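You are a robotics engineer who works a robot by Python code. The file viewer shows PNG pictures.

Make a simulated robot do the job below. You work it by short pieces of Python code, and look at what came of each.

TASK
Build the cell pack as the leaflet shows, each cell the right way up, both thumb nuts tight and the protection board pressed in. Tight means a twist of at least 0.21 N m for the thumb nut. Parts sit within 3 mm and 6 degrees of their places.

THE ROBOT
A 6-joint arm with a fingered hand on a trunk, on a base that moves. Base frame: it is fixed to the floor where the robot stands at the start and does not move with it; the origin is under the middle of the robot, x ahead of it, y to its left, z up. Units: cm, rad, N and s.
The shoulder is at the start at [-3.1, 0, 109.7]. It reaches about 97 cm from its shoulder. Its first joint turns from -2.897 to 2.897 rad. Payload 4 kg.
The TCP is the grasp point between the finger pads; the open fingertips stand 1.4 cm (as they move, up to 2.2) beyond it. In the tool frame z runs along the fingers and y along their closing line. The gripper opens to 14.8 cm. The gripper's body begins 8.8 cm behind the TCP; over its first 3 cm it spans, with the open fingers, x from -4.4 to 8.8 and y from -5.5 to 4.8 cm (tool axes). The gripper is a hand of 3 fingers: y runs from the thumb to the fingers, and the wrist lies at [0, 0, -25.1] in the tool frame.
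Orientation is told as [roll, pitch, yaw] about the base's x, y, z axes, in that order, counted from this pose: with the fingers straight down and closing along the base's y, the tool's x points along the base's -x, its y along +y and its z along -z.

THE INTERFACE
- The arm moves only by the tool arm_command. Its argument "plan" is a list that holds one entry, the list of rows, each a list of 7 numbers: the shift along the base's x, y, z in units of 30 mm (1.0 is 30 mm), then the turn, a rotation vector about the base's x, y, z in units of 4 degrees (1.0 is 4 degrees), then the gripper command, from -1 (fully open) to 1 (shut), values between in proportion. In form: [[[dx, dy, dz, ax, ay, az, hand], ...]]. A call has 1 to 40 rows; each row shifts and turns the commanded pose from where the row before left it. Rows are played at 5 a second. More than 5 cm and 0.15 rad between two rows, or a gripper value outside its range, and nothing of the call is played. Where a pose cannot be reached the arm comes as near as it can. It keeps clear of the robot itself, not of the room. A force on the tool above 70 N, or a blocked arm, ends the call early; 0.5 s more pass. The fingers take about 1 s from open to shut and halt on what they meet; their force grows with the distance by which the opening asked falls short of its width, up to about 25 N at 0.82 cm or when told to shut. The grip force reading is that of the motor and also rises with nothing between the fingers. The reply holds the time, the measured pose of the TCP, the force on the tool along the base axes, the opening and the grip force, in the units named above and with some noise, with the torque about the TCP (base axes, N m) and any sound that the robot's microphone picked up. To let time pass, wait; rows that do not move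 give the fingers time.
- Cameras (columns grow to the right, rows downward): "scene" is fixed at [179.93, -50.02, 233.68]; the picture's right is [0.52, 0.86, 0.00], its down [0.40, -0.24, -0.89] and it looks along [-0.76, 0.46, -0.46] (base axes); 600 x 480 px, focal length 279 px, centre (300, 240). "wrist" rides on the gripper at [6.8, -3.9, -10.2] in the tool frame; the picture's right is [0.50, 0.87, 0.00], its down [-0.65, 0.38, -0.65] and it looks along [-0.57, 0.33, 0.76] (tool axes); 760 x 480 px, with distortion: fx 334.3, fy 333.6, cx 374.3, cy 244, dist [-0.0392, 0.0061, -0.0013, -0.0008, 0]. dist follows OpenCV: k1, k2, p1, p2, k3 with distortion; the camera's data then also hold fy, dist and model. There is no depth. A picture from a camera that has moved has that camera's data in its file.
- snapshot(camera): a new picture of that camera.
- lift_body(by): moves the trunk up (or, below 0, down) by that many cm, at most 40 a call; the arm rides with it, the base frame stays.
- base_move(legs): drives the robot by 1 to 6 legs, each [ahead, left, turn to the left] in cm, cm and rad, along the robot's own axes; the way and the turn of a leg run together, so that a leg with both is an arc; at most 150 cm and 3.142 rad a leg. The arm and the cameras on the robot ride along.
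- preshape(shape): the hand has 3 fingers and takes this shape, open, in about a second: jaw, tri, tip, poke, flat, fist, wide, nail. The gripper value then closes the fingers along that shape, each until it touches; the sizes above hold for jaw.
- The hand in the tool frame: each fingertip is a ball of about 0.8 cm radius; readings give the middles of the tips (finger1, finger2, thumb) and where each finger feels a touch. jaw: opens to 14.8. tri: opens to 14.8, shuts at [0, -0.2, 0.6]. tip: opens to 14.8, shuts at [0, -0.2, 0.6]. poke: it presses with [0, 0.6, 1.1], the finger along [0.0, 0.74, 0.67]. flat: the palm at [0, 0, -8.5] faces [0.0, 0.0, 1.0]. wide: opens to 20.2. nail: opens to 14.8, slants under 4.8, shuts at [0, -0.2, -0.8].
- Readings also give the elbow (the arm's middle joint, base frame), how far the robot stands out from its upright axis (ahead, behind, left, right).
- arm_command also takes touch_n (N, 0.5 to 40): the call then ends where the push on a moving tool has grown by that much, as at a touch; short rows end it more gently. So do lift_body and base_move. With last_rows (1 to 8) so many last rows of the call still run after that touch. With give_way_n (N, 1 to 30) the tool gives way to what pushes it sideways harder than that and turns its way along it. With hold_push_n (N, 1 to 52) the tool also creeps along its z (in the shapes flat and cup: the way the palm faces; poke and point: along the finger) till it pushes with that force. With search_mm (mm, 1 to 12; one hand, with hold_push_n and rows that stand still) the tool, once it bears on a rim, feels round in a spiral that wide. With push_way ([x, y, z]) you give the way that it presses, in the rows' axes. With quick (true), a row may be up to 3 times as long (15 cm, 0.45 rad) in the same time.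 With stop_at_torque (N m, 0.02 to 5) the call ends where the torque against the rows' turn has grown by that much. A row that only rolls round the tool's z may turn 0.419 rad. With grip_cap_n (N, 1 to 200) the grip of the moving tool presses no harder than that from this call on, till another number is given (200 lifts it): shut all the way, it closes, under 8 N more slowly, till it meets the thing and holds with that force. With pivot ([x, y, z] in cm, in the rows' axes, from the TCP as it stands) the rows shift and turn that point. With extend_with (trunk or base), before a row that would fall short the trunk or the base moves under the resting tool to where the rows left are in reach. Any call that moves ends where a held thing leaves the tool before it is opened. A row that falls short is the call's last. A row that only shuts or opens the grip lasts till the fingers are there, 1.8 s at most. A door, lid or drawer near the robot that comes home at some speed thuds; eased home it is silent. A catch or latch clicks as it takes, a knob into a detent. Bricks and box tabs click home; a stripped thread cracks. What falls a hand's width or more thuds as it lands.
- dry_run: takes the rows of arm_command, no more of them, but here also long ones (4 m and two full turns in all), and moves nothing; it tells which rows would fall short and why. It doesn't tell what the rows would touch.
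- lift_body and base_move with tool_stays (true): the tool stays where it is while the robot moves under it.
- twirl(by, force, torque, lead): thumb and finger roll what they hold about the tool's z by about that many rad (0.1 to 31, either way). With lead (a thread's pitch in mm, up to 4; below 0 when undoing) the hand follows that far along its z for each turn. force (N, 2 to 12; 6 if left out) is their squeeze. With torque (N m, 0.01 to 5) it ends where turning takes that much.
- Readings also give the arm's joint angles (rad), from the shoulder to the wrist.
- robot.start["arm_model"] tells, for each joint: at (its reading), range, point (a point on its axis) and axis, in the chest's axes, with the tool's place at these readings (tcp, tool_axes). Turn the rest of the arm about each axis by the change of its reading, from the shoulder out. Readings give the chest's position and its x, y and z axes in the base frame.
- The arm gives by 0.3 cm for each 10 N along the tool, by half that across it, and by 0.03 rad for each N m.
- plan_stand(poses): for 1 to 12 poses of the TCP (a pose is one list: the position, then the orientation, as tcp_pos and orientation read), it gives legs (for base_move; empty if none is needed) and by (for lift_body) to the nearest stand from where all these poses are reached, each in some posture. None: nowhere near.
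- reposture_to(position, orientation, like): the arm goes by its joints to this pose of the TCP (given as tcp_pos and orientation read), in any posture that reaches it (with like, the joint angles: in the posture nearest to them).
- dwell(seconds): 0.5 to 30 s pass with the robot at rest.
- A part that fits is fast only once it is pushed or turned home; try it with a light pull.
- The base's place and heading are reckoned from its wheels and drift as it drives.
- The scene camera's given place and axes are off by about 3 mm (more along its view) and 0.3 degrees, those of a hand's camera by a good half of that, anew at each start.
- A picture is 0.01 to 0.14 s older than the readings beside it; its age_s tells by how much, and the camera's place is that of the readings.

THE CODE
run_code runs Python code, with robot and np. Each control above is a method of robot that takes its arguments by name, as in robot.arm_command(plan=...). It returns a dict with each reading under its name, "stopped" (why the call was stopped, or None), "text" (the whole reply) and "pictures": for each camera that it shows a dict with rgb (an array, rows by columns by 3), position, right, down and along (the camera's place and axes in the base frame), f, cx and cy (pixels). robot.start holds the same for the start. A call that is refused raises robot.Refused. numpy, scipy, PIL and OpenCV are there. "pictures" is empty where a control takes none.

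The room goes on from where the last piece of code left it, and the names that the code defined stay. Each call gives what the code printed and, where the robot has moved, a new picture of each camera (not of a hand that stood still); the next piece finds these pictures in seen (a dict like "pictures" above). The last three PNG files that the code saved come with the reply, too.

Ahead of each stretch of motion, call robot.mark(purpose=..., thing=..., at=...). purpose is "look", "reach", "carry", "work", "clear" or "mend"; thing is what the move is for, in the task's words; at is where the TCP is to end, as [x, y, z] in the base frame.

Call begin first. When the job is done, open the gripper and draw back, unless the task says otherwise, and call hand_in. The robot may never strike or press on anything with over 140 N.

Request:
begin()

```text
The code runs in /workdir/runs/start0.
clock: 0.0
tcp_pos: [25.02, -32.91, 117.3]
orientation: [0.0, 0.0, -0.001]
ft_force: [-0.3, 0.0, -0.3]
ft_torque: [-0.01, 0.03, 0.0]
width: 14.79
grip_force: 0.1
shape: jaw
fingertips: [[7.14, 4.12, 0.68], [-7.07, 4.11, 0.62], [-0.04, -8.14, 0.61]]
joint angles: [0.965, 0.035, 0.0, 1.662, 0.131, 1.358, -2.559]
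elbow: [5.62, -4.26, 145.9]
trunk travel left (down, up): [-24.9, 6.8]
robot x, y, heading: [-0.02, -0.05, -0.001]
stands out: [33.3, 29.3, 34.9, 41.9]
chest position: [-6.08, -0.03, 110.07]
chest axes: [[0.9879, 0.0, -0.1552], [0.0, 1.0, 0.0], [0.1552, 0.0, 0.9879]]
at 0 s; pictures: scene, wrist
```

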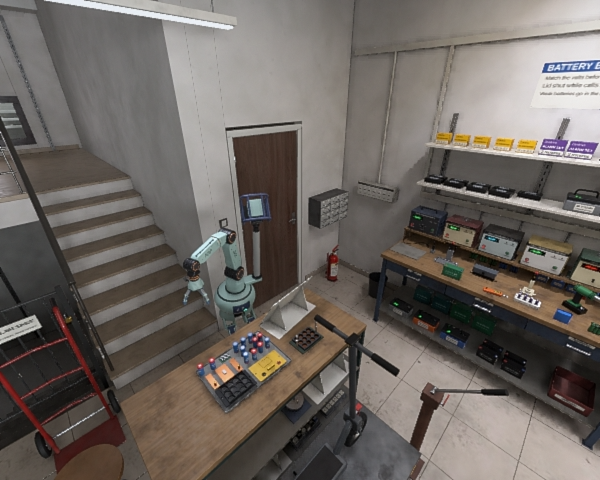

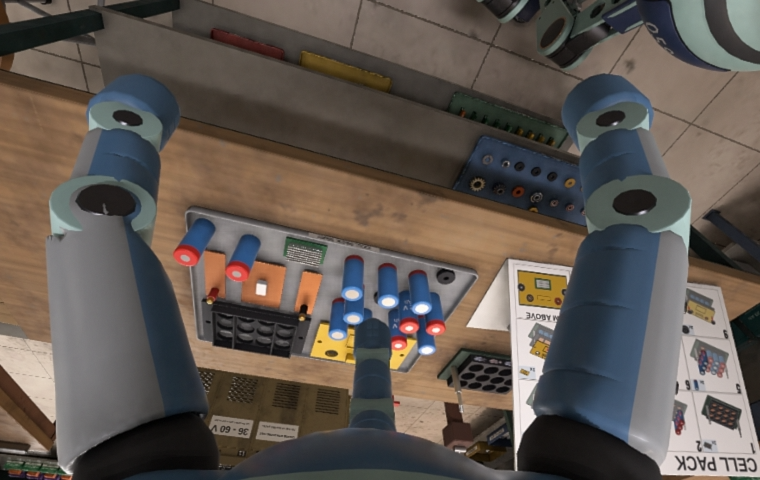

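```python
from PIL import Image
import cv2, json
st=robot.start
print({k:v for k,v in st.items() if k not in('pictures','text')})
for c,p in st['pictures'].items():
    print(c,{k:v for k,v in p.items() if k!='rgb'})
s=st['pictures']['scene']['rgb']; w=st['pictures']['wrist']['rgb']
Image.fromarray(s[260:440,170:370]).resize((1200,1080),Image.BICUBIC).save('s.png')
Image.fromarray(w[170:400,150:500]).resize((1400,920),Image.BICUBIC).save('w.png')
Image.fromarray(w[240:480,490:760]).rotate(180).resize((1080,960),Image.BICUBIC).save('l.png')
```

```text
{'stopped': None, 'clock': 0.0, 'tcp_pos': [25.02, -32.91, 117.3], 'orientation': [0.0, 0.0, -0.001], 'ft_force': [-0.3, 0.0, -0.3], 'ft_torque': [-0.01, 0.03, 0.0], 'width': 14.79, 'grip_force': 0.1, 'shape': 'jaw', 'fingertips': [[7.14, 4.12, 0.68], [-7.07, 4.11, 0.62], [-0.04, -8.14, 0.61]], 'joint angles': [0.965, 0.035, 0.0, 1.662, 0.131, 1.358, -2.559], 'elbow': [5.62, -4.26, 145.9], 'trunk travel left (down, up)': [-24.9, 6.8], 'robot x, y, heading': [-0.02, -0.05, -0.001], 'stands out': [33.3, 29.3, 34.9, 41.9], 'chest position': [-6.08, -0.03, 110.07], 'chest axes': [[0.9879, 0.0, -0.1552], [0.0, 1.0, 0.0], [0.1552, 0.0, 0.9879]], 'arm_model': {'at': [0.96569, 0.03543, 0.0, 1.66086, 0.1316, 1.35752, -2.559], 'range': [[-2.86234, 2.86234], [-1.46608, 2.05949], [0.0, 0.0], [0.03491, 2.56563], [-2.86234, 2.86234], [-2.00713, 2.00713], [-3.00197, 3.00197]], 'point': [[3.0, 0.0, -16.75], [3.0, 0.0, 0.0], [3.23, -0.33, 11.22], [5.92, -4.22, 37.28], [12.43, -13.63, 39.67], [25.69, -32.81, 36.73], [26.79, -32.81, 29.81]], 'axis': [[0.0, 0.0, -1.0], [0.8224, 0.5689, 0.0], [0.0, 0.0, 0.0], [0.8224, 0.5689, 0.0], [0.5644, -0.816, -0.1252], [0.8247, 0.5504, 0.1301], [0.1559, 0.0, -0.9878]], 'slides': [False, False, False, False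, False, False, False], 'tcp': [29.6, -32.81, 11.96], 'tool_axes': [[-0.9878, -0.0004, -0.1559], [-0.0004, 1.0, -0.0001], [0.1559, 0.0, -0.9878]]}}
scene {'position': array([179.93, -50.02, 233.68]), 'right': array([0.5177, 0.8555, 0.    ]), 'down': array([ 0.3951, -0.2391, -0.887 ]), 'along': array([-0.7588,  0.4592, -0.4618]), 'f': 279.3, 'cx': 300.0, 'cy': 240.0, 'age_s': 0.071}
wrist {'position': array([ 18.23, -36.72, 127.61]), 'right': array([-0.5011,  0.8653,  0.0013]), 'down': array([0.6544, 0.378 , 0.6549]), 'along': array([ 0.5662,  0.329 , -0.7557]), 'f': 334.3, 'cx': 374.3, 'cy': 244.0, 'fy': 333.6, 'dist': array([-0.0392,  0.0061, -0.0013, -0.0008,  0.    ]), 'model': 'radial', 'age_s': 0.028}
at 0 s; pictures: s.png, w.png, l.png
```

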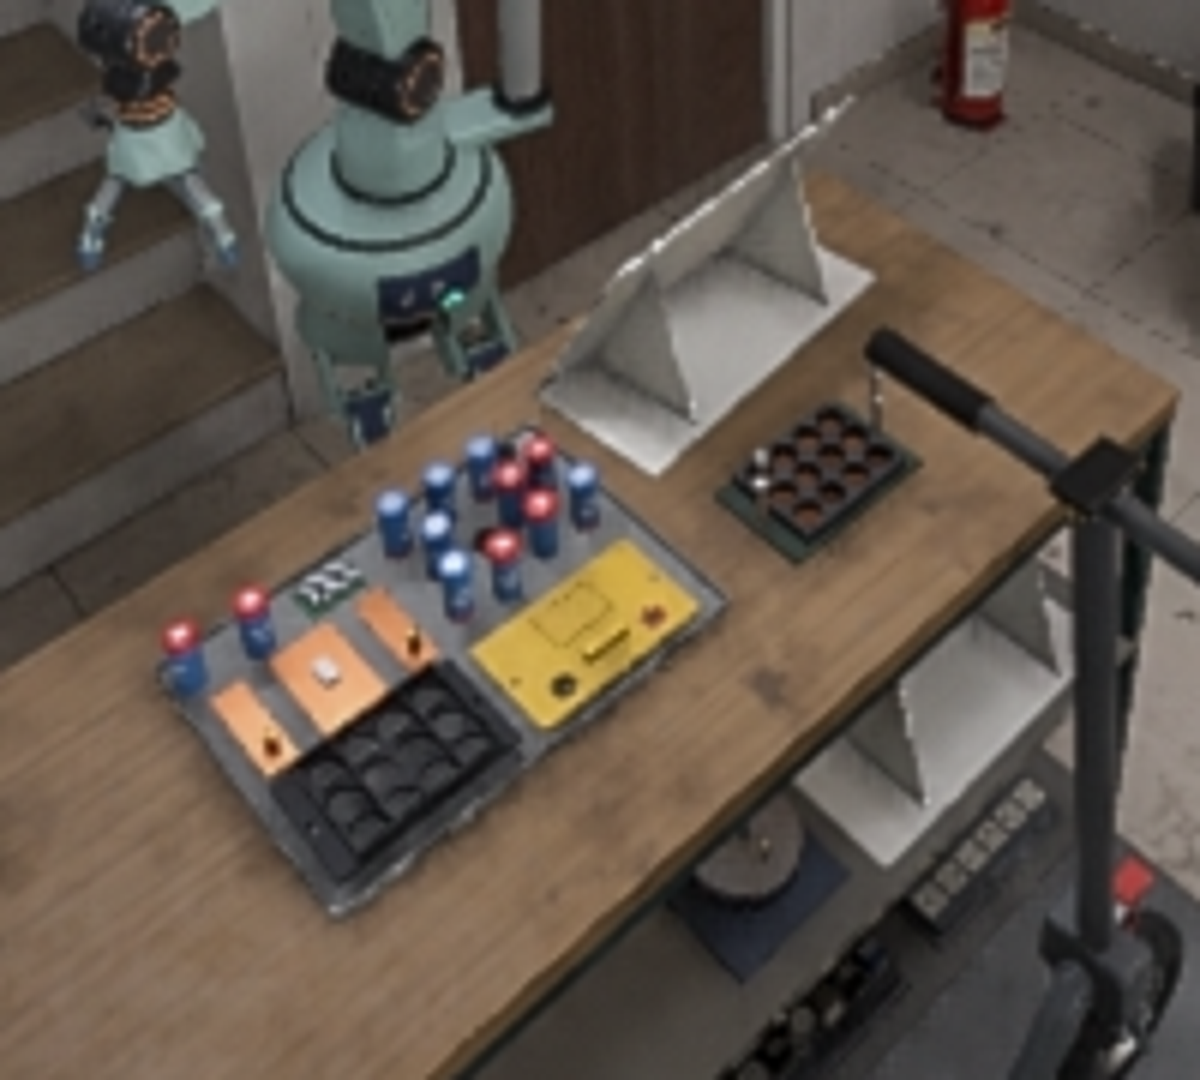

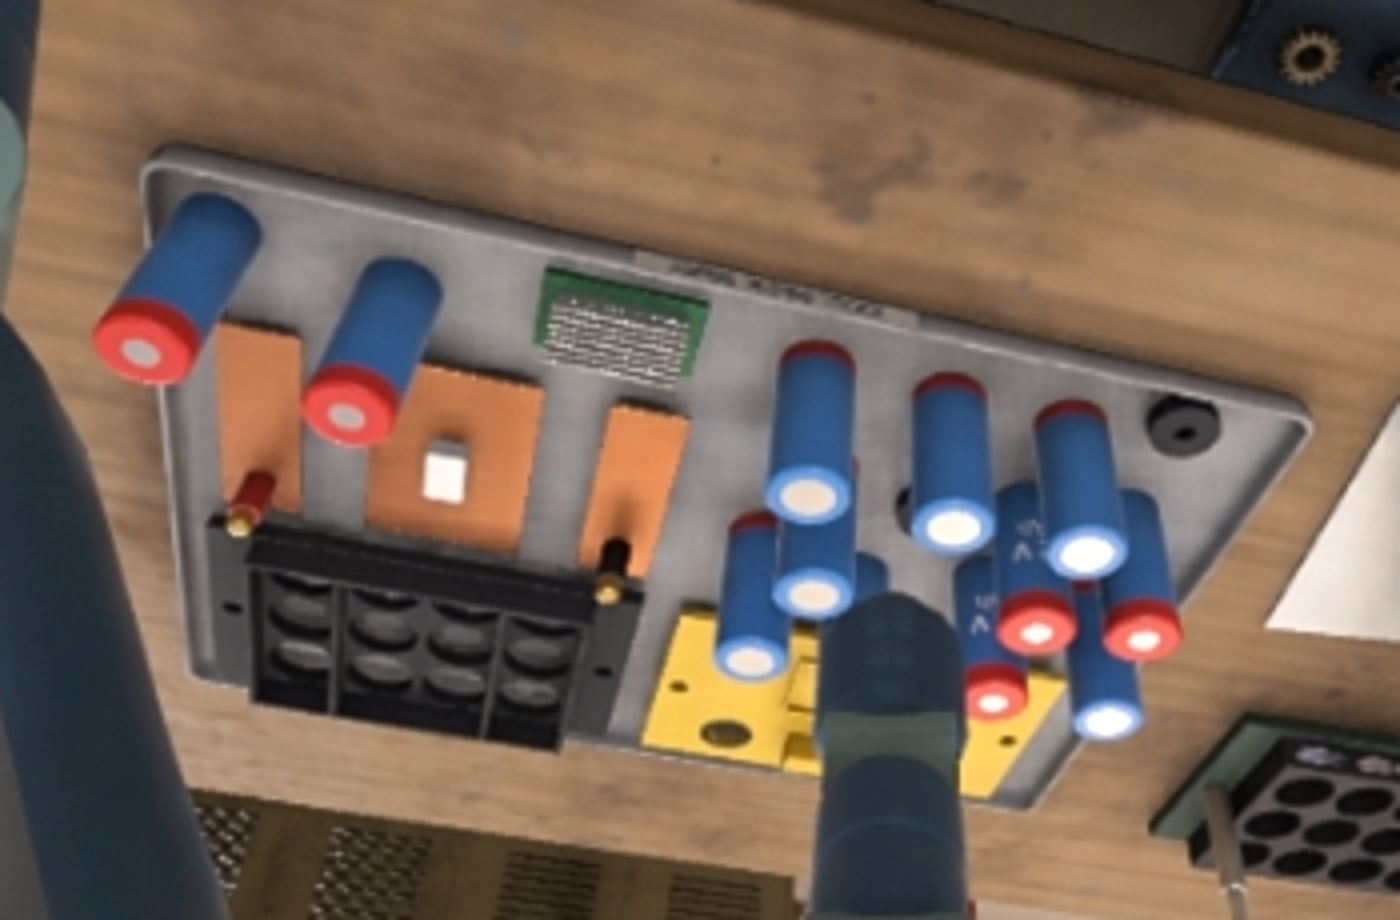

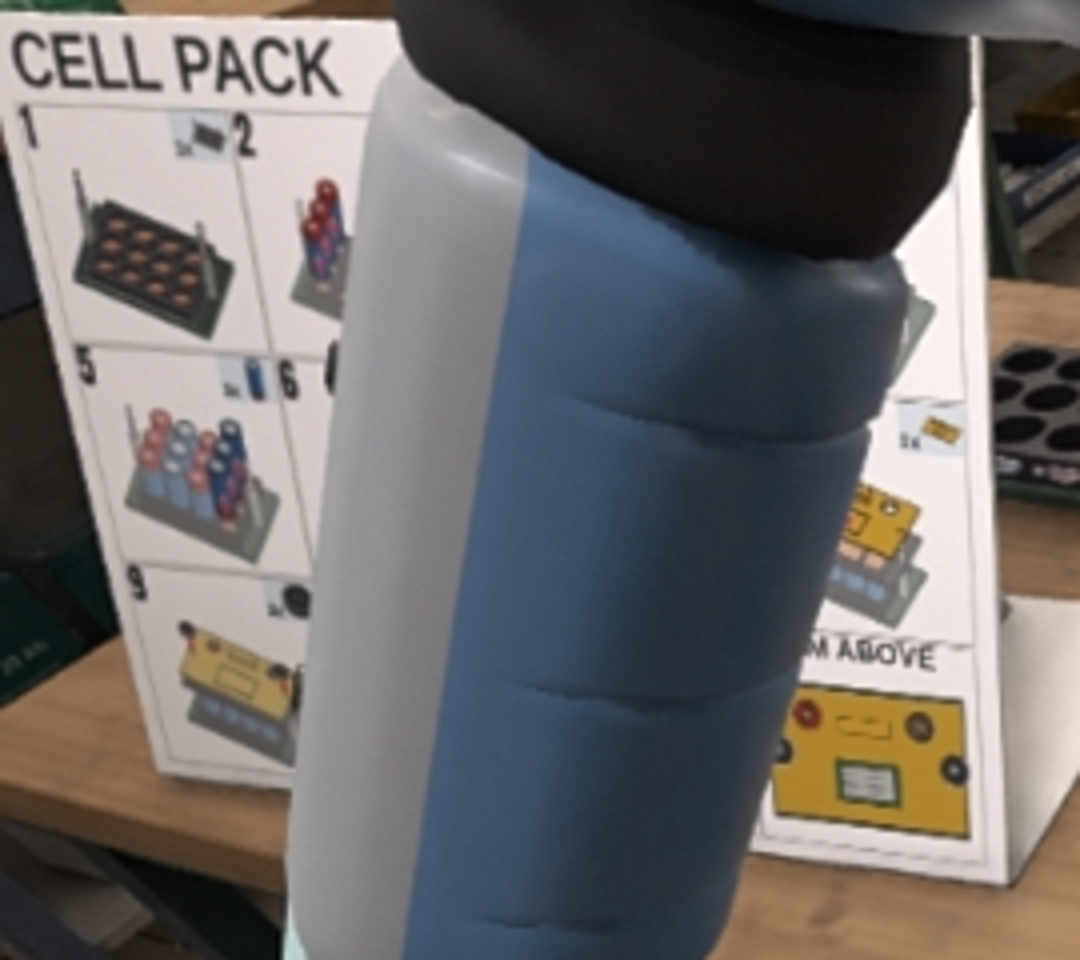

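```python
from scipy.spatial.transform import Rotation as Rot
from scipy.optimize import least_squares
np.set_printoptions(precision=2,suppress=True,linewidth=150)
def Kd(p):
    K=np.array([[p['f'],0,p['cx']],[0,p.get('fy',p['f']),p['cy']],[0,0,1.]])
    return K,np.array(p.get('dist',np.zeros(5)),float)
def Rc(p): return np.array([p['right'],p['down'],p['along']],float)
def ray(p,uv):
    K,d=Kd(p)
    x=cv2.undistortPointsIter(np.array(uv,float).reshape(1,1,2),K,d,None,None,(3,50,1e-10)).ravel()
    v=Rc(p).T@np.array([x[0],x[1],1]); return np.array(p['position'],float),v/np.linalg.norm(v)
def proj(p,X):
    K,d=Kd(p); X=np.atleast_2d(np.array(X,float))
    Y=(X-p['position'])@Rc(p).T
    return cv2.projectPoints(Y,np.zeros(3),np.zeros(3),K,d)[0].reshape(-1,2)
def onz(p,uv,z):
    o,v=ray(p,uv); return o+v*(z-o[2])/v[2]
def tri(*obs):
    A=np.zeros((3,3));b=np.zeros(3)
    for p,uv in obs:
        o,v=ray(p,uv);M=np.eye(3)-np.outer(v,v);A+=M;b+=M@o
    X=np.linalg.solve(A,b)
    return X,[float(np.round(np.linalg.norm(proj(p,X)[0]-uv),2)) for p,uv in obs]
def cr(x0,y0,k): return lambda u,v:(x0+(u+.5)/k-.5,y0+(v+.5)/k-.5)
S0=st['pictures']['scene'];W0=st['pictures']['wrist']
cs=cr(170,260,6);cw=cr(150,170,4)
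for n,a,b in [('red1',(181,634),(141,350)),('red2',(252,601),(346,415)),('knob',(325,668),(444,478)),('blueA',(393,503),(808,496)),('blueB',(438,474),(952,526)),('blueC',(481,447),(1086,551)),('blueD',(582,474),(1107,719)),
   ('yhole',(516,681),(679,687)),('yhole2',(654,577),(1007,741)),('ybig',(564,686),(727,733)),('traycorner',(728,602),(1030,808)),('basecorner',(797,562),(1150,832)),('standcorner',(657,474),(1267,627))]:
    print(n,*tri((S0,cs(*a)),(W0,cw(*b))))
```

```text
red1 [ 56.69 -43.08  95.7 ] [0.51, 2.23]
red2 [ 56.43 -36.27  95.62] [0.61, 2.46]
knob [ 63.68 -31.8   90.96] [0.48, 1.56]
blueA [ 52.15 -20.43  95.7 ] [0.73, 2.83]
blueB [ 50.95 -15.01  95.73] [0.7, 2.75]
blueC [49.78 -9.68 95.65] [0.75, 2.98]
blueD [58.97 -1.98 95.71] [0.81, 2.78]
yhole [ 74.18 -16.52  90.21] [0.83, 2.17]
yhole2 [70.34  0.53 90.16] [0.73, 1.99]
ybig [ 77.   -12.66  90.11] [0.65, 1.63]
traycorner [76.45  5.95 89.59] [0.42, 1.05]
basecorner [75.89 14.42 89.34] [0.85, 2.2]
standcorner [57.16  7.61 88.65] [0.85, 2.78]
at 0 s; pictures: none, as the robot has not moved
```

```python
zt=88.7
for uv in [(20,72),(200,128),(400,178),(560,217),(720,262)]: print('edge',onz(W0,uv,zt))
for uv in [(0,675),(330,470),(540,350),(810,165),(1175,390),(440,1080)]: print('edge s',onz(S0,cs(*uv),zt))
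for uv in [(540,400),(657,474),(875,277),(716,495),(797,562),(922,462),(337,915),(728,602),(160,675),(530,425)]: print('s',uv,onz(S0,cs(*uv),zt+.3))
print('leaf bottom',onz(W0,(508,259),zt),onz(W0,(720,287),zt))
print('leaf top',tri((S0,cs(618,275)),(W0,(516,471))),tri((S0,cs(857,97)),(W0,(759,478))))
for y in (-45,-20,0,20):
  for x in (55,70,78):
    print(x,y,robot.plan_stand(poses=[[x,y,92,0,0,0]]))
```

```text
edge [ 45.23 -65.86  88.7 ]
edge [ 41.91 -47.    88.7 ]
edge [ 35.72 -22.62  88.7 ]
edge [29.34  1.08 88.7 ]
edge [21.71 32.96 88.7 ]
edge s [ 46.07 -58.8   88.7 ]
edge s [ 37.33 -22.93  88.7 ]
edge s [32.04  4.91 88.7 ]
edge s [17.79 52.65 88.7 ]
edge s [77.13 66.53 88.7 ]
edge s [102.88 -35.    88.7 ]
s (540, 400) [39.97  1.42 89.  ]
s (657, 474) [57.05  8.   89.  ]
s (875, 277) [42.45 47.09 89.  ]
s (716, 495) [63.06 12.17 89.  ]
s (797, 562) [75.29 15.09 89.  ]
s (922, 462) [70.92 34.27 89.  ]
s (337, 915) [ 86.23 -37.9   89.  ]
s (728, 602) [75.88  6.42 89.  ]
s (160, 675) [ 54.46 -45.37  89.  ]
s (530, 425) [42.99 -1.17 89.  ]
leaf bottom [39.37  0.55 88.7 ] [24.95 40.08 88.7 ]
leaf top (array([ 53.36,   6.14, 114.95]), [0.83, 4.5]) (array([ 39.65,  45.56, 115.13]), [0.85, 6.46])
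55 -45 {'stopped': None, 'text': 'legs: [[7.5, -22.5, 0.0]]\nby: 0.0', 'legs': [[7.5, -22.5, 0.0]], 'by': 0.0, 'pictures': {}}
70 -45 {'stopped': None, 'text': 'legs: [[15.0, -52.5, 0.0]]\nby: 0.0', 'legs': [[15.0, -52.5, 0.0]], 'by': 0.0, 'pictures': {}}
78 -45 {'stopped': None, 'text': 'legs: [[15.0, -52.5, 0.0]]\nby: 0.0', 'legs': [[15.0, -52.5, 0.0]], 'by': 0.0, 'pictures': {}}
55 -20 {'stopped': None, 'text': 'legs: [[7.5, -15.0, 0.0]]\nby: 0.0', 'legs': [[7.5, -15.0, 0.0]], 'by': 0.0, 'pictures': {}}
70 -20 {'stopped': None, 'text': 'legs: [[7.5, -15.0, 0.0]]\nby: 0.0', 'legs': [[7.5, -15.0, 0.0]], 'by': 0.0, 'pictures': {}}
78 -20 {'stopped': None, 'text': 'legs: None\nby: None', 'legs': None, 'by': None, 'pictures': {}}
55 0 {'stopped': None, 'text': 'legs: []\nby: 0.0', 'legs': [], 'by': 0.0, 'pictures': {}}
70 0 {'stopped': None, 'text': 'legs: [[7.5, -15.0, 0.0]]\nby: 0.0', 'legs': [[7.5, -15.0, 0.0]], 'by': 0.0, 'pictures': {}}
78 0 {'stopped': None, 'text': 'legs: None\nby: None', 'legs': None, 'by': None, 'pictures': {}}
55 20 {'stopped': None, 'text': 'legs: [[0.0, 15.0, 0.0]]\nby: 0.0', 'legs': [[0.0, 15.0, 0.0]], 'by': 0.0, 'pictures': {}}
70 20 {'stopped': None, 'text': 'legs: None\nby: None', 'legs': None, 'by': None, 'pictures': {}}
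78 20 {'stopped': None, 'text': 'legs: None\nby: None', 'legs': None, 'by': None, 'pictures': {}}
at 0 s; pictures: scene, wrist
```

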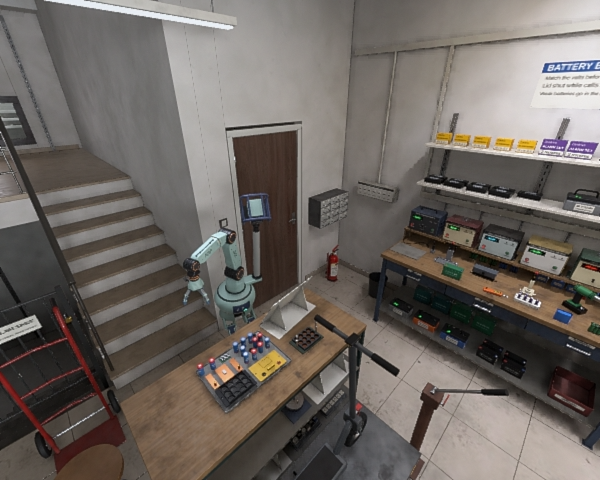

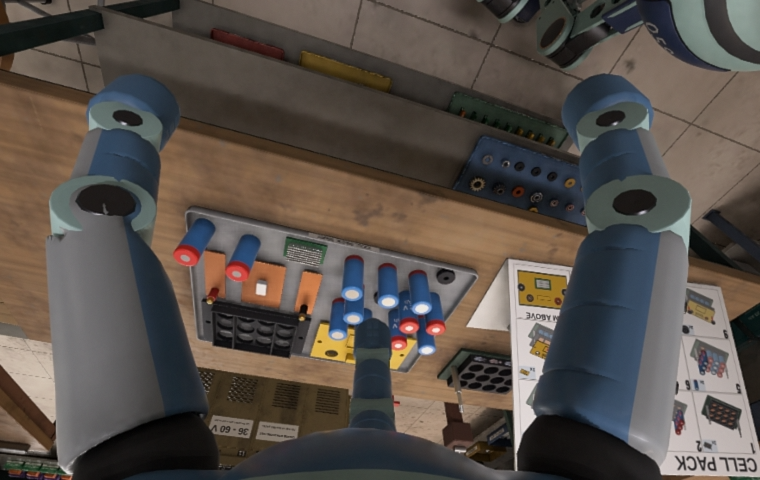

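```python
Image.fromarray(seen['scene']['rgb'][180:480,100:460]).resize((1440,1200),Image.BICUBIC).save('s.png')
Image.fromarray(seen['scene']['rgb'][185:345,175:295]).resize((960,1280),Image.BICUBIC).save('s2.png')
p0=np.array(st['tcp_pos'])
for tgt in [(60,0,95),(64,0,95),(66,0,95),(68,0,95),(72,0,95),(68,23,97),(78,-25,91)]:
    d=(np.array(tgt)-p0)/3
    r=robot.dry_run(plan=[[[*d,0,0,0,-1]]])
    print(tgt,r['text'])
print(onz(W0,(555,40),8),onz(W0,(510,10),8))
```

```text
(60, 0, 95) every row is in reach
fingertips at the last pose, as now bent (base frame): [[52.9, 4.2, 94.5], [67.1, 4.2, 94.5], [60.0, -8.1, 94.5]]
(64, 0, 95) every row is in reach
fingertips at the last pose, as now bent (base frame): [[56.9, 4.2, 94.5], [71.1, 4.2, 94.5], [64.0, -8.1, 94.5]]
(66, 0, 95) every row is in reach
fingertips at the last pose, as now bent (base frame): [[58.9, 4.2, 94.5], [73.1, 4.2, 94.5], [66.0, -8.1, 94.5]]
(68, 0, 95) every row is in reach
fingertips at the last pose, as now bent (base frame): [[60.9, 4.2, 94.5], [75.1, 4.2, 94.5], [68.0, -8.1, 94.5]]
(72, 0, 95) would fall short: row 1 (row 1: the arm is stretched; short by 4.8 cm and 0.0 rad; no clear posture reaches the last pose from here; it does with the base 10.0 cm ahead and 0.0 to the left; it does with the tool turned by [0.367, -0.367, 0.0] rad about the base axes; with extend_with the robot looks for a place from which the rows are in reach)
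fingertips at the last pose, as now bent (base frame): [[64.9, 4.2, 94.5], [79.1, 4.2, 94.5], [72.0, -8.1, 94.5]]
(68, 23, 97) would fall short: row 1 (row 1: the arm is stretched; short by 4.8 cm and 0.0 rad; no clear posture reaches the last pose from here; it does with the base 10.0 cm ahead and 0.0 to the left; it does with the tool turned by [0.367, -0.367, 0.0] rad about the base axes; with extend_with the robot looks for a place from which the rows are in reach)
fingertips at the last pose, as now bent (base frame): [[60.9, 27.2, 96.5], [75.1, 27.2, 96.5], [68.0, 14.9, 96.5]]
(78, -25, 91) would fall short: row 1 (row 1: the arm is stretched; short by 17.3 cm and 0.0 rad; no clear posture reaches the last pose from here; it does with the base 20.0 cm ahead and 0.0 to the left; with extend_with the robot looks for a place from which the rows are in reach)
fingertips at the last pose, as now bent (base frame): [[70.9, -20.8, 90.5], [85.1, -20.8, 90.5], [78.0, -33.1, 90.5]]
[ 5.83 22.04  8.  ] [7.35 4.1  8.  ]
at 0 s; pictures: scene, wrist, s.png, s2.png
```

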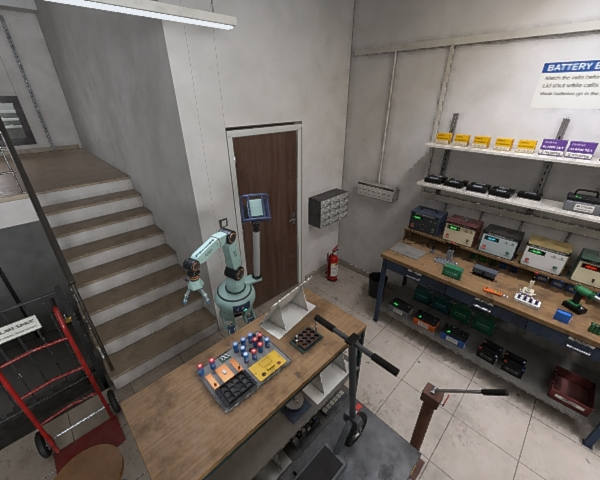

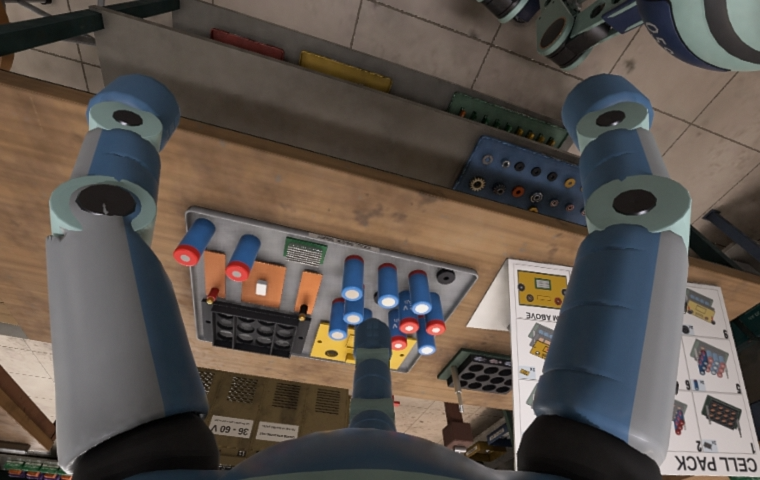

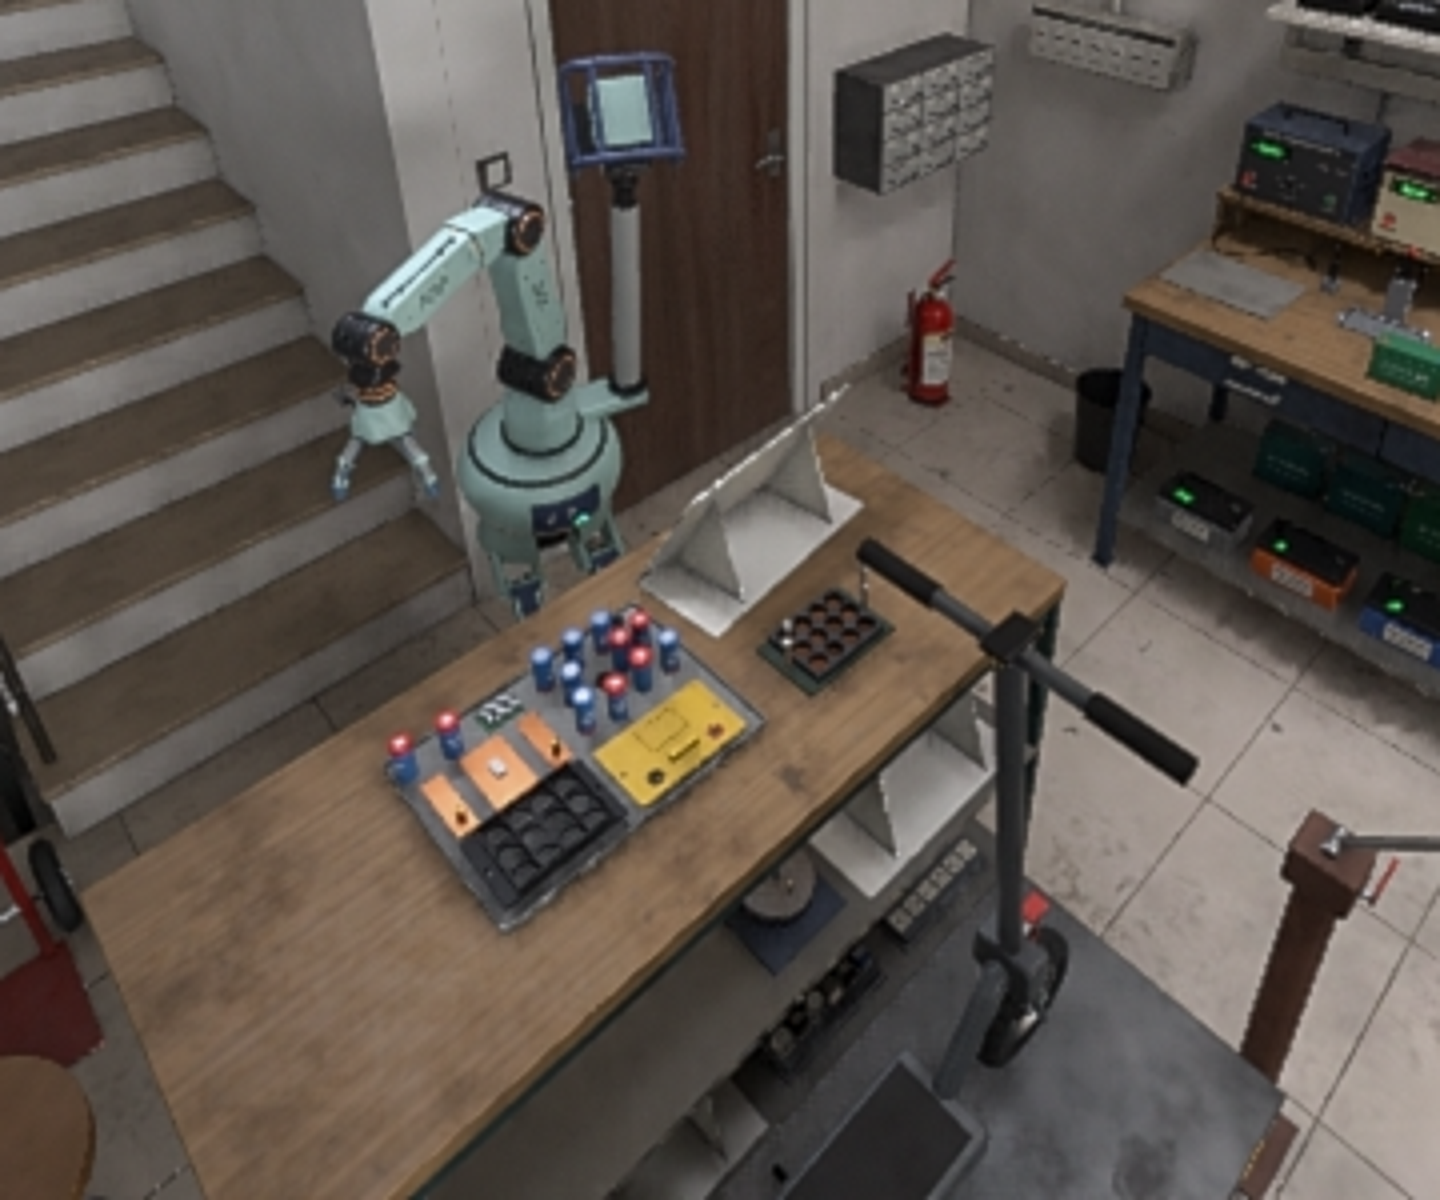

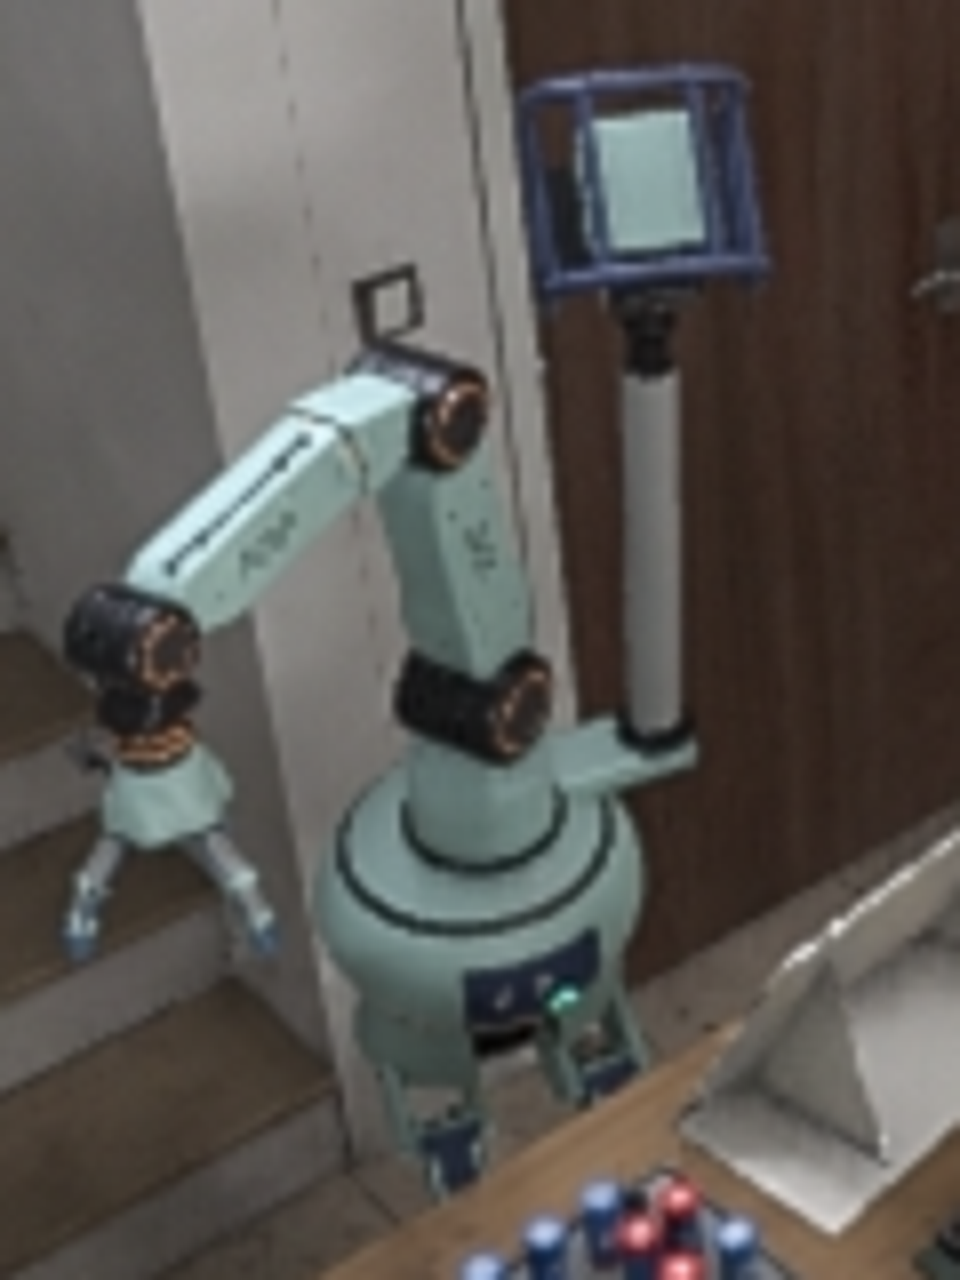

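```python
Image.fromarray(seen['wrist']['rgb'][0:130,440:760]).resize((1280,520),Image.BICUBIC).save('w.png')
c2=cr(175,185,8)
for uv in [(610,1080),(450,1160),(540,1000),(565,997),(480,700)]:
    o,v=ray(S0,c2(*uv)); print(uv,[ (o+v*(y-o[1])/v[1]) for y in (-10,0,10)])
for uv in [(555,55),(515,20),(690,65),(740,72),(650,20)]:
    o,v=ray(W0,uv); print(uv,[ (o+v*(y-o[1])/v[1]) for y in (-10,0,10)])
for tgt in [(72,0),(72,-10),(74,-20),(76,-20),(76,-30),(78,-30),(80,-40),(82,-40),(68,20),(66,20),(64,20),(64,30),(62,40)]:
    r=robot.plan_stand(poses=[[*tgt,97,0,0,0]])
    L=r['legs']
    print(tgt,L,r['by'], (0.9725*L[0][0]+.233*L[0][1], np.hypot(tgt[0]-L[0][0]+3.1,tgt[1]-L[0][1])) if L else '')
```

```text
(610, 1080) [array([ 57.18, -10.  , 114.75]), array([26.51,  0.  , 85.04]), array([-4.16, 10.  , 55.32])]
(450, 1160) [array([  1.57, -10.  ,  58.63]), array([-43.  ,   0.  ,  14.89]), array([-87.56,  10.  , -28.85])]
(540, 1000) [array([ 41.64, -10.  , 110.71]), array([ 7.08,  0.  , 79.98]), array([-27.48,  10.  ,  49.26])]
(565, 997) [array([ 48.44, -10.  , 116.16]), array([15.58,  0.  , 86.79]), array([-17.27,  10.  ,  57.42])]
(480, 700) [array([ 35.51, -10.  , 136.17]), array([ -0.57,   0.  , 111.8 ]), array([-36.66,  10.  ,  87.44])]
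(555, 55) [array([ 14.17, -10.  ,  76.18]), array([12.65,  0.  , 56.93]), array([11.13, 10.  , 37.68])]
(515, 20) [array([ 12.29, -10.  ,  54.92]), array([10.06,  0.  , 27.72]), array([ 7.84, 10.  ,  0.51])]
(690, 65) [array([ 10.19, -10.  ,  96.8 ]), array([ 7.18,  0.  , 85.26]), array([ 4.17, 10.  , 73.73])]
(740, 72) [array([  9.57, -10.  , 101.2 ]), array([ 6.33,  0.  , 91.32]), array([ 3.09, 10.  , 81.43])]
(650, 20) [array([  7.66, -10.  ,  87.6 ]), array([ 3.7 ,  0.  , 72.63]), array([-0.25, 10.  , 57.66])]
(72, 0) [[7.5, -15.0, 0.0], [0.0, 0.0, -1.047]] 0.0 (3.79875, np.float64(69.24420553374844))
(72, -10) [[7.5, -15.0, 0.0], [0.0, 0.0, -0.262]] 0.0 (3.79875, np.float64(67.7846590313767))
(74, -20) [[7.5, -15.0, 0.0], [0.0, 0.0, 1.571]] 0.0 (3.79875, np.float64(69.77936657780722))
(76, -20) None None 
(76, -30) [[15.0, -52.5, 0.0], [0.0, 0.0, -0.262]] 0.0 (2.3550000000000004, np.float64(67.9342329021238))
(78, -30) [[15.0, -52.5, 0.0], [0.0, 0.0, -1.047]] 0.0 (2.3550000000000004, np.float64(69.8244942695613))
(80, -40) [[15.0, -52.5, 0.0], [0.0, 0.0, -1.047]] 0.0 (2.3550000000000004, np.float64(69.2377064900333))
(82, -40) None None 
(68, 20) None None 
(66, 20) [[0.0, 15.0, 0.0], [0.0, 0.0, -1.047]] 0.0 (3.495, np.float64(69.28066108229626))
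(64, 20) [[0.0, 15.0, 0.0]] 0.0 (3.495, np.float64(67.28603123977517))
(64, 30) [[0.0, 15.0, 0.0], [0.0, 0.0, -1.047]] 0.0 (3.495, np.float64(68.75616336009449))
(62, 40) [[45.0, 90.0, 0.0]] 0.0 (64.7325, np.float64(53.888867124852425))
at 0 s; pictures: scene, wrist, w.png
```

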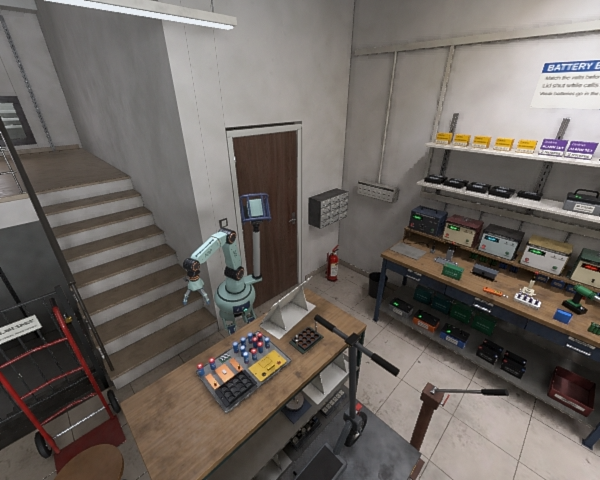

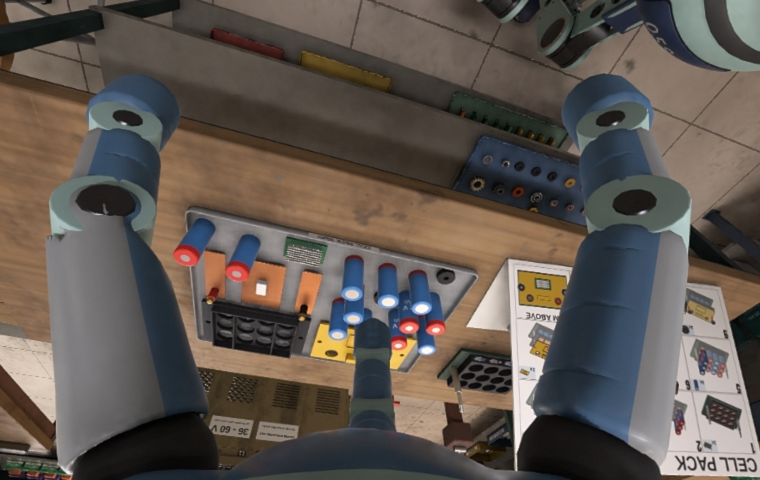

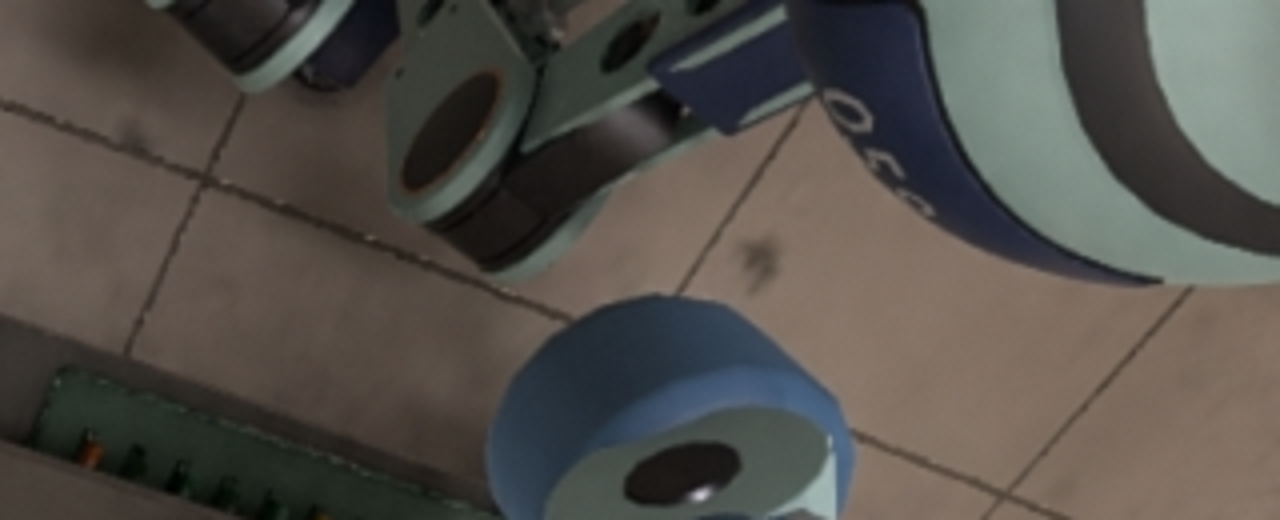

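```python
th=0.235
n_=np.array([np.cos(th),np.sin(th),0]);t_=np.array([-np.sin(th),np.cos(th),0])
UV=lambda X:np.array([np.dot(X,n_),np.dot(X,t_),X[2]])
XY=lambda u,v,z:u*n_+v*t_+np.array([0,0,z])
corner=onz(S0,(122.5,401),88.7);print('corner',UV(corner))
for uv in [(0,52),(95,27),(0,28),(100,8),(178,2)]:
    o,v=ray(W0,uv); vv=UV(corner)[1]+6; print(uv,UV(o+v*(vv-o@t_)/(v@t_)))
g=XY(12,-14,0)
V=np.array([[np.sin(th)/th,-(1-np.cos(th))/th],[(1-np.cos(th))/th,np.sin(th)/th]])
leg=np.linalg.solve(V,g[:2]-np.array([-0.02,-0.05]));print(g,leg)
end=g+Rot.from_euler('z',th).apply([25.02,-32.91,117.3]);print(end)
```

```text
corner [ 31.01 -92.92  88.7 ]
(0, 52) [ 32.42 -86.92  76.85]
(95, 27) [ 32.33 -86.92  56.02]
(0, 28) [ 29.65 -86.92  75.53]
(100, 8) [ 29.52 -86.92  53.59]
(178, 2) [ 31.36 -86.92  21.43]
[ 14.93 -10.82   0.  ] [ 13.62 -12.48]
[ 46.93 -37.   117.3 ]
at 0 s; pictures: none, as the robot has not moved
```

```python
robot.mark(purpose="reach",thing="cells on the tray",at=[46.9,-37.0,117.3])
r=robot.base_move(legs=[[float(leg[0]),float(leg[1]),th]])
print(r['text'])
```

```text
clock: 4.9
tcp_pos: [36.17, -35.45, 117.32]
orientation: [0.001, -0.001, 0.118]
ft_force: [0.2, 0.0, 0.3]
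ft_torque: [-0.01, 0.0, -0.02]
width: 14.79
grip_force: 0.1
shape: jaw
fingertips: [[7.14, 4.12, 0.68], [-7.07, 4.11, 0.62], [-0.04, -8.14, 0.61]]
joint angles: [0.965, 0.035, 0.0, 1.662, 0.131, 1.358, -2.559]
elbow: [13.41, -9.37, 145.81]
trunk travel left (down, up): [-24.9, 6.8]
robot x, y, heading: [7.47, -6.0, 0.116]
stands out: [33.3, 29.3, 34.9, 41.9]
chest position: [1.38, -6.62, 110.09]
chest axes: [[0.9809, 0.117, -0.1552], [-0.1184, 0.993, 0.0], [0.1541, 0.0184, 0.9879]]
stops so far: 1
stopped in leg 1: the robot was blocked (the scanner: something stands in the base's way); the commanded pose is now the measured one
at 5 s; pictures: scene, wrist
```

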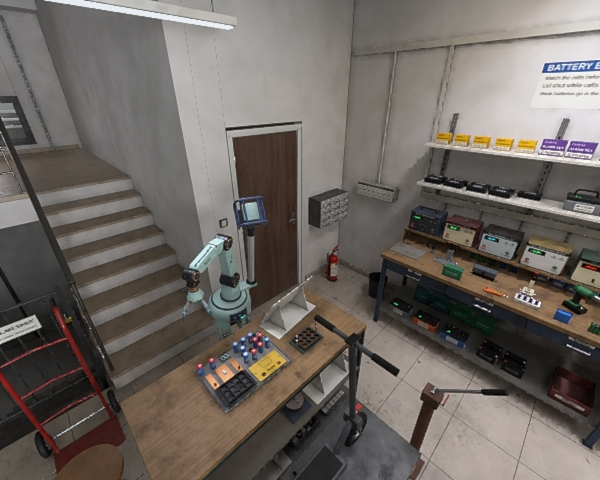

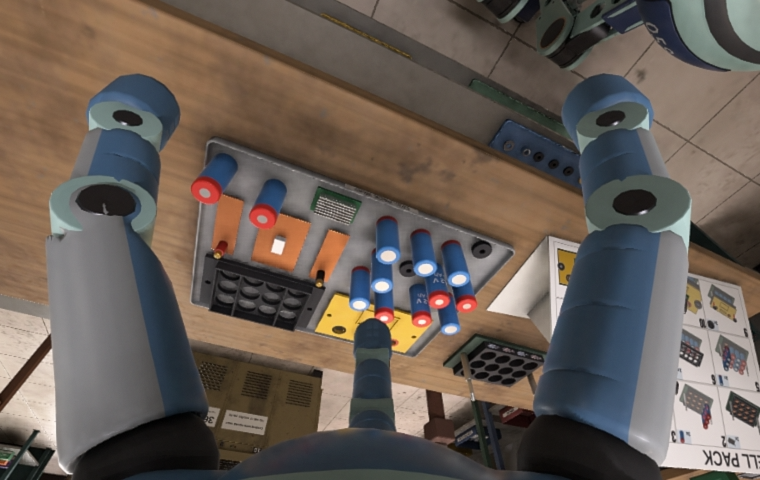

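```python
W1=r['pictures']['wrist'];S1=r['pictures']['scene'];last=r
Image.fromarray(W1['rgb'][120:420,170:570]).resize((1600,1200),Image.BICUBIC).save('w.png')
p0=np.array(r['tcp_pos'])
sh=np.array(r['chest position'])+3*np.array(r['chest axes'][0]);print(sh,UV(sh))
for z in (80,98):
  for d in (68,70,71,72,73,74,76):
    tgt=np.array([sh[0]+d*np.cos(.116),sh[1]+d*np.sin(.116),z])
    q=robot.dry_run(plan=[[[*((tgt-p0)/3),0,0,0,-1]]])
    print(z,d,q['text'].split('\n')[0][:260])
for tgt in [(68,23,97),(70,16,98),(66,30,98),(71,24,97),(78,-28,92),(72,-8,91)]:
    print(tgt,robot.plan_stand(poses=[[*tgt,0,0,0]])['text'].replace('\n',' '))
```

```text
Traceback (most recent call last):
  File "code8", line 2, in <module>
    W1=r['pictures']['wrist'];S1=r['pictures']['scene'];last=r
       ~~~~~~~~~~~~~^^^^^^^^^
KeyError: 'wrist'
at 5 s; pictures: none, as the robot has not moved
```

```python
W1=seen['wrist'];S1=seen['scene'];last=r
Image.fromarray(W1['rgb'][120:420,170:570]).resize((1600,1200),Image.BICUBIC).save('w.png')
p0=np.array(r['tcp_pos'])
sh=np.array(r['chest position'])+3*np.array(r['chest axes'][0]);print(sh,UV(sh))
for z in (80,98):
  for d in (68,70,71,72,73,74,76):
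    tgt=np.array([sh[0]+d*np.cos(.116),sh[1]+d*np.sin(.116),z])
    q=robot.dry_run(plan=[[[*((tgt-p0)/3),0,0,0,-1]]])
    print(z,d,q['text'].split('\n')[0][:260])
for tgt in [(68,23,97),(70,16,98),(66,30,98),(71,24,97),(78,-28,92),(72,-8,91)]:
    print(tgt,robot.plan_stand(poses=[[*tgt,0,0,0]])['text'].replace('\n',' '))
```

```text
[  4.32  -6.27 109.62] [  2.74  -7.1  109.62]
80 68 every row is in reach
80 70 every row is in reach
80 71 every row is in reach
80 72 every row is in reach
80 73 would fall short: row 1 (row 1: the arm is stretched; short by 1.1 cm and 0.0 rad; the last pose is in reach with the trunk moved by 5.0 cm; with extend_with the robot looks for a place from which the rows are in reach)
80 74 would fall short: row 1 (row 1: the arm is stretched; short by 2.5 cm and 0.0 rad; no clear posture reaches the last pose from here; it does with the base 10.0 cm ahead and 0.0 to the left; it does with the tool turned by [0.419, -0.332, 0.0] rad about the bas
80 76 would fall short: row 1 (row 1: the arm is stretched; short by 5.1 cm and 0.0 rad; no clear posture reaches the last pose from here; it does with the base 10.0 cm ahead and 0.0 to the left; it does with the tool turned by [0.07, -0.524, 0.0] rad about the base
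98 68 every row is in reach
98 70 every row is in reach
98 71 every row is in reach
98 72 would fall short: row 1 (row 1: the arm is stretched; short by 1.1 cm and 0.0 rad; the last pose is in reach with the trunk moved by 5.0 cm; with extend_with the robot looks for a place from which the rows are in reach)
98 73 would fall short: row 1 (row 1: the arm is stretched; short by 2.5 cm and 0.0 rad; the last pose is in reach with the trunk moved by 5.0 cm; with extend_with the robot looks for a place from which the rows are in reach)
98 74 would fall short: row 1 (row 1: the arm is stretched; short by 4.1 cm and 0.0 rad; no clear posture reaches the last pose from here; it does with the base 10.0 cm ahead and 0.0 to the left; it does with the tool turned by [0.419, -0.332, 0.0] rad about the bas
98 76 would fall short: row 1 (row 1: the arm is stretched; short by 6.8 cm and 0.0 rad; no clear posture reaches the last pose from here; it does with the base 10.0 cm ahead and 0.0 to the left; it does with the tool turned by [0.07, -0.524, 0.0] rad about the base
(68, 23, 97) legs: [[105.0, 75.0, 0.0]] by: 0.0
(70, 16, 98) legs: None by: None
(66, 30, 98) legs: [[52.5, 90.0, 0.0]] by: 0.0
(71, 24, 97) legs: [[105.0, 75.0, 0.0]] by: 0.0
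(78, -28, 92) legs: [[0.0, -22.5, 0.0], [0.0, 0.0, 1.571]] by: 0.0
(72, -8, 91) legs: [] by: 0.0
at 5 s; pictures: scene, wrist, w.png
```

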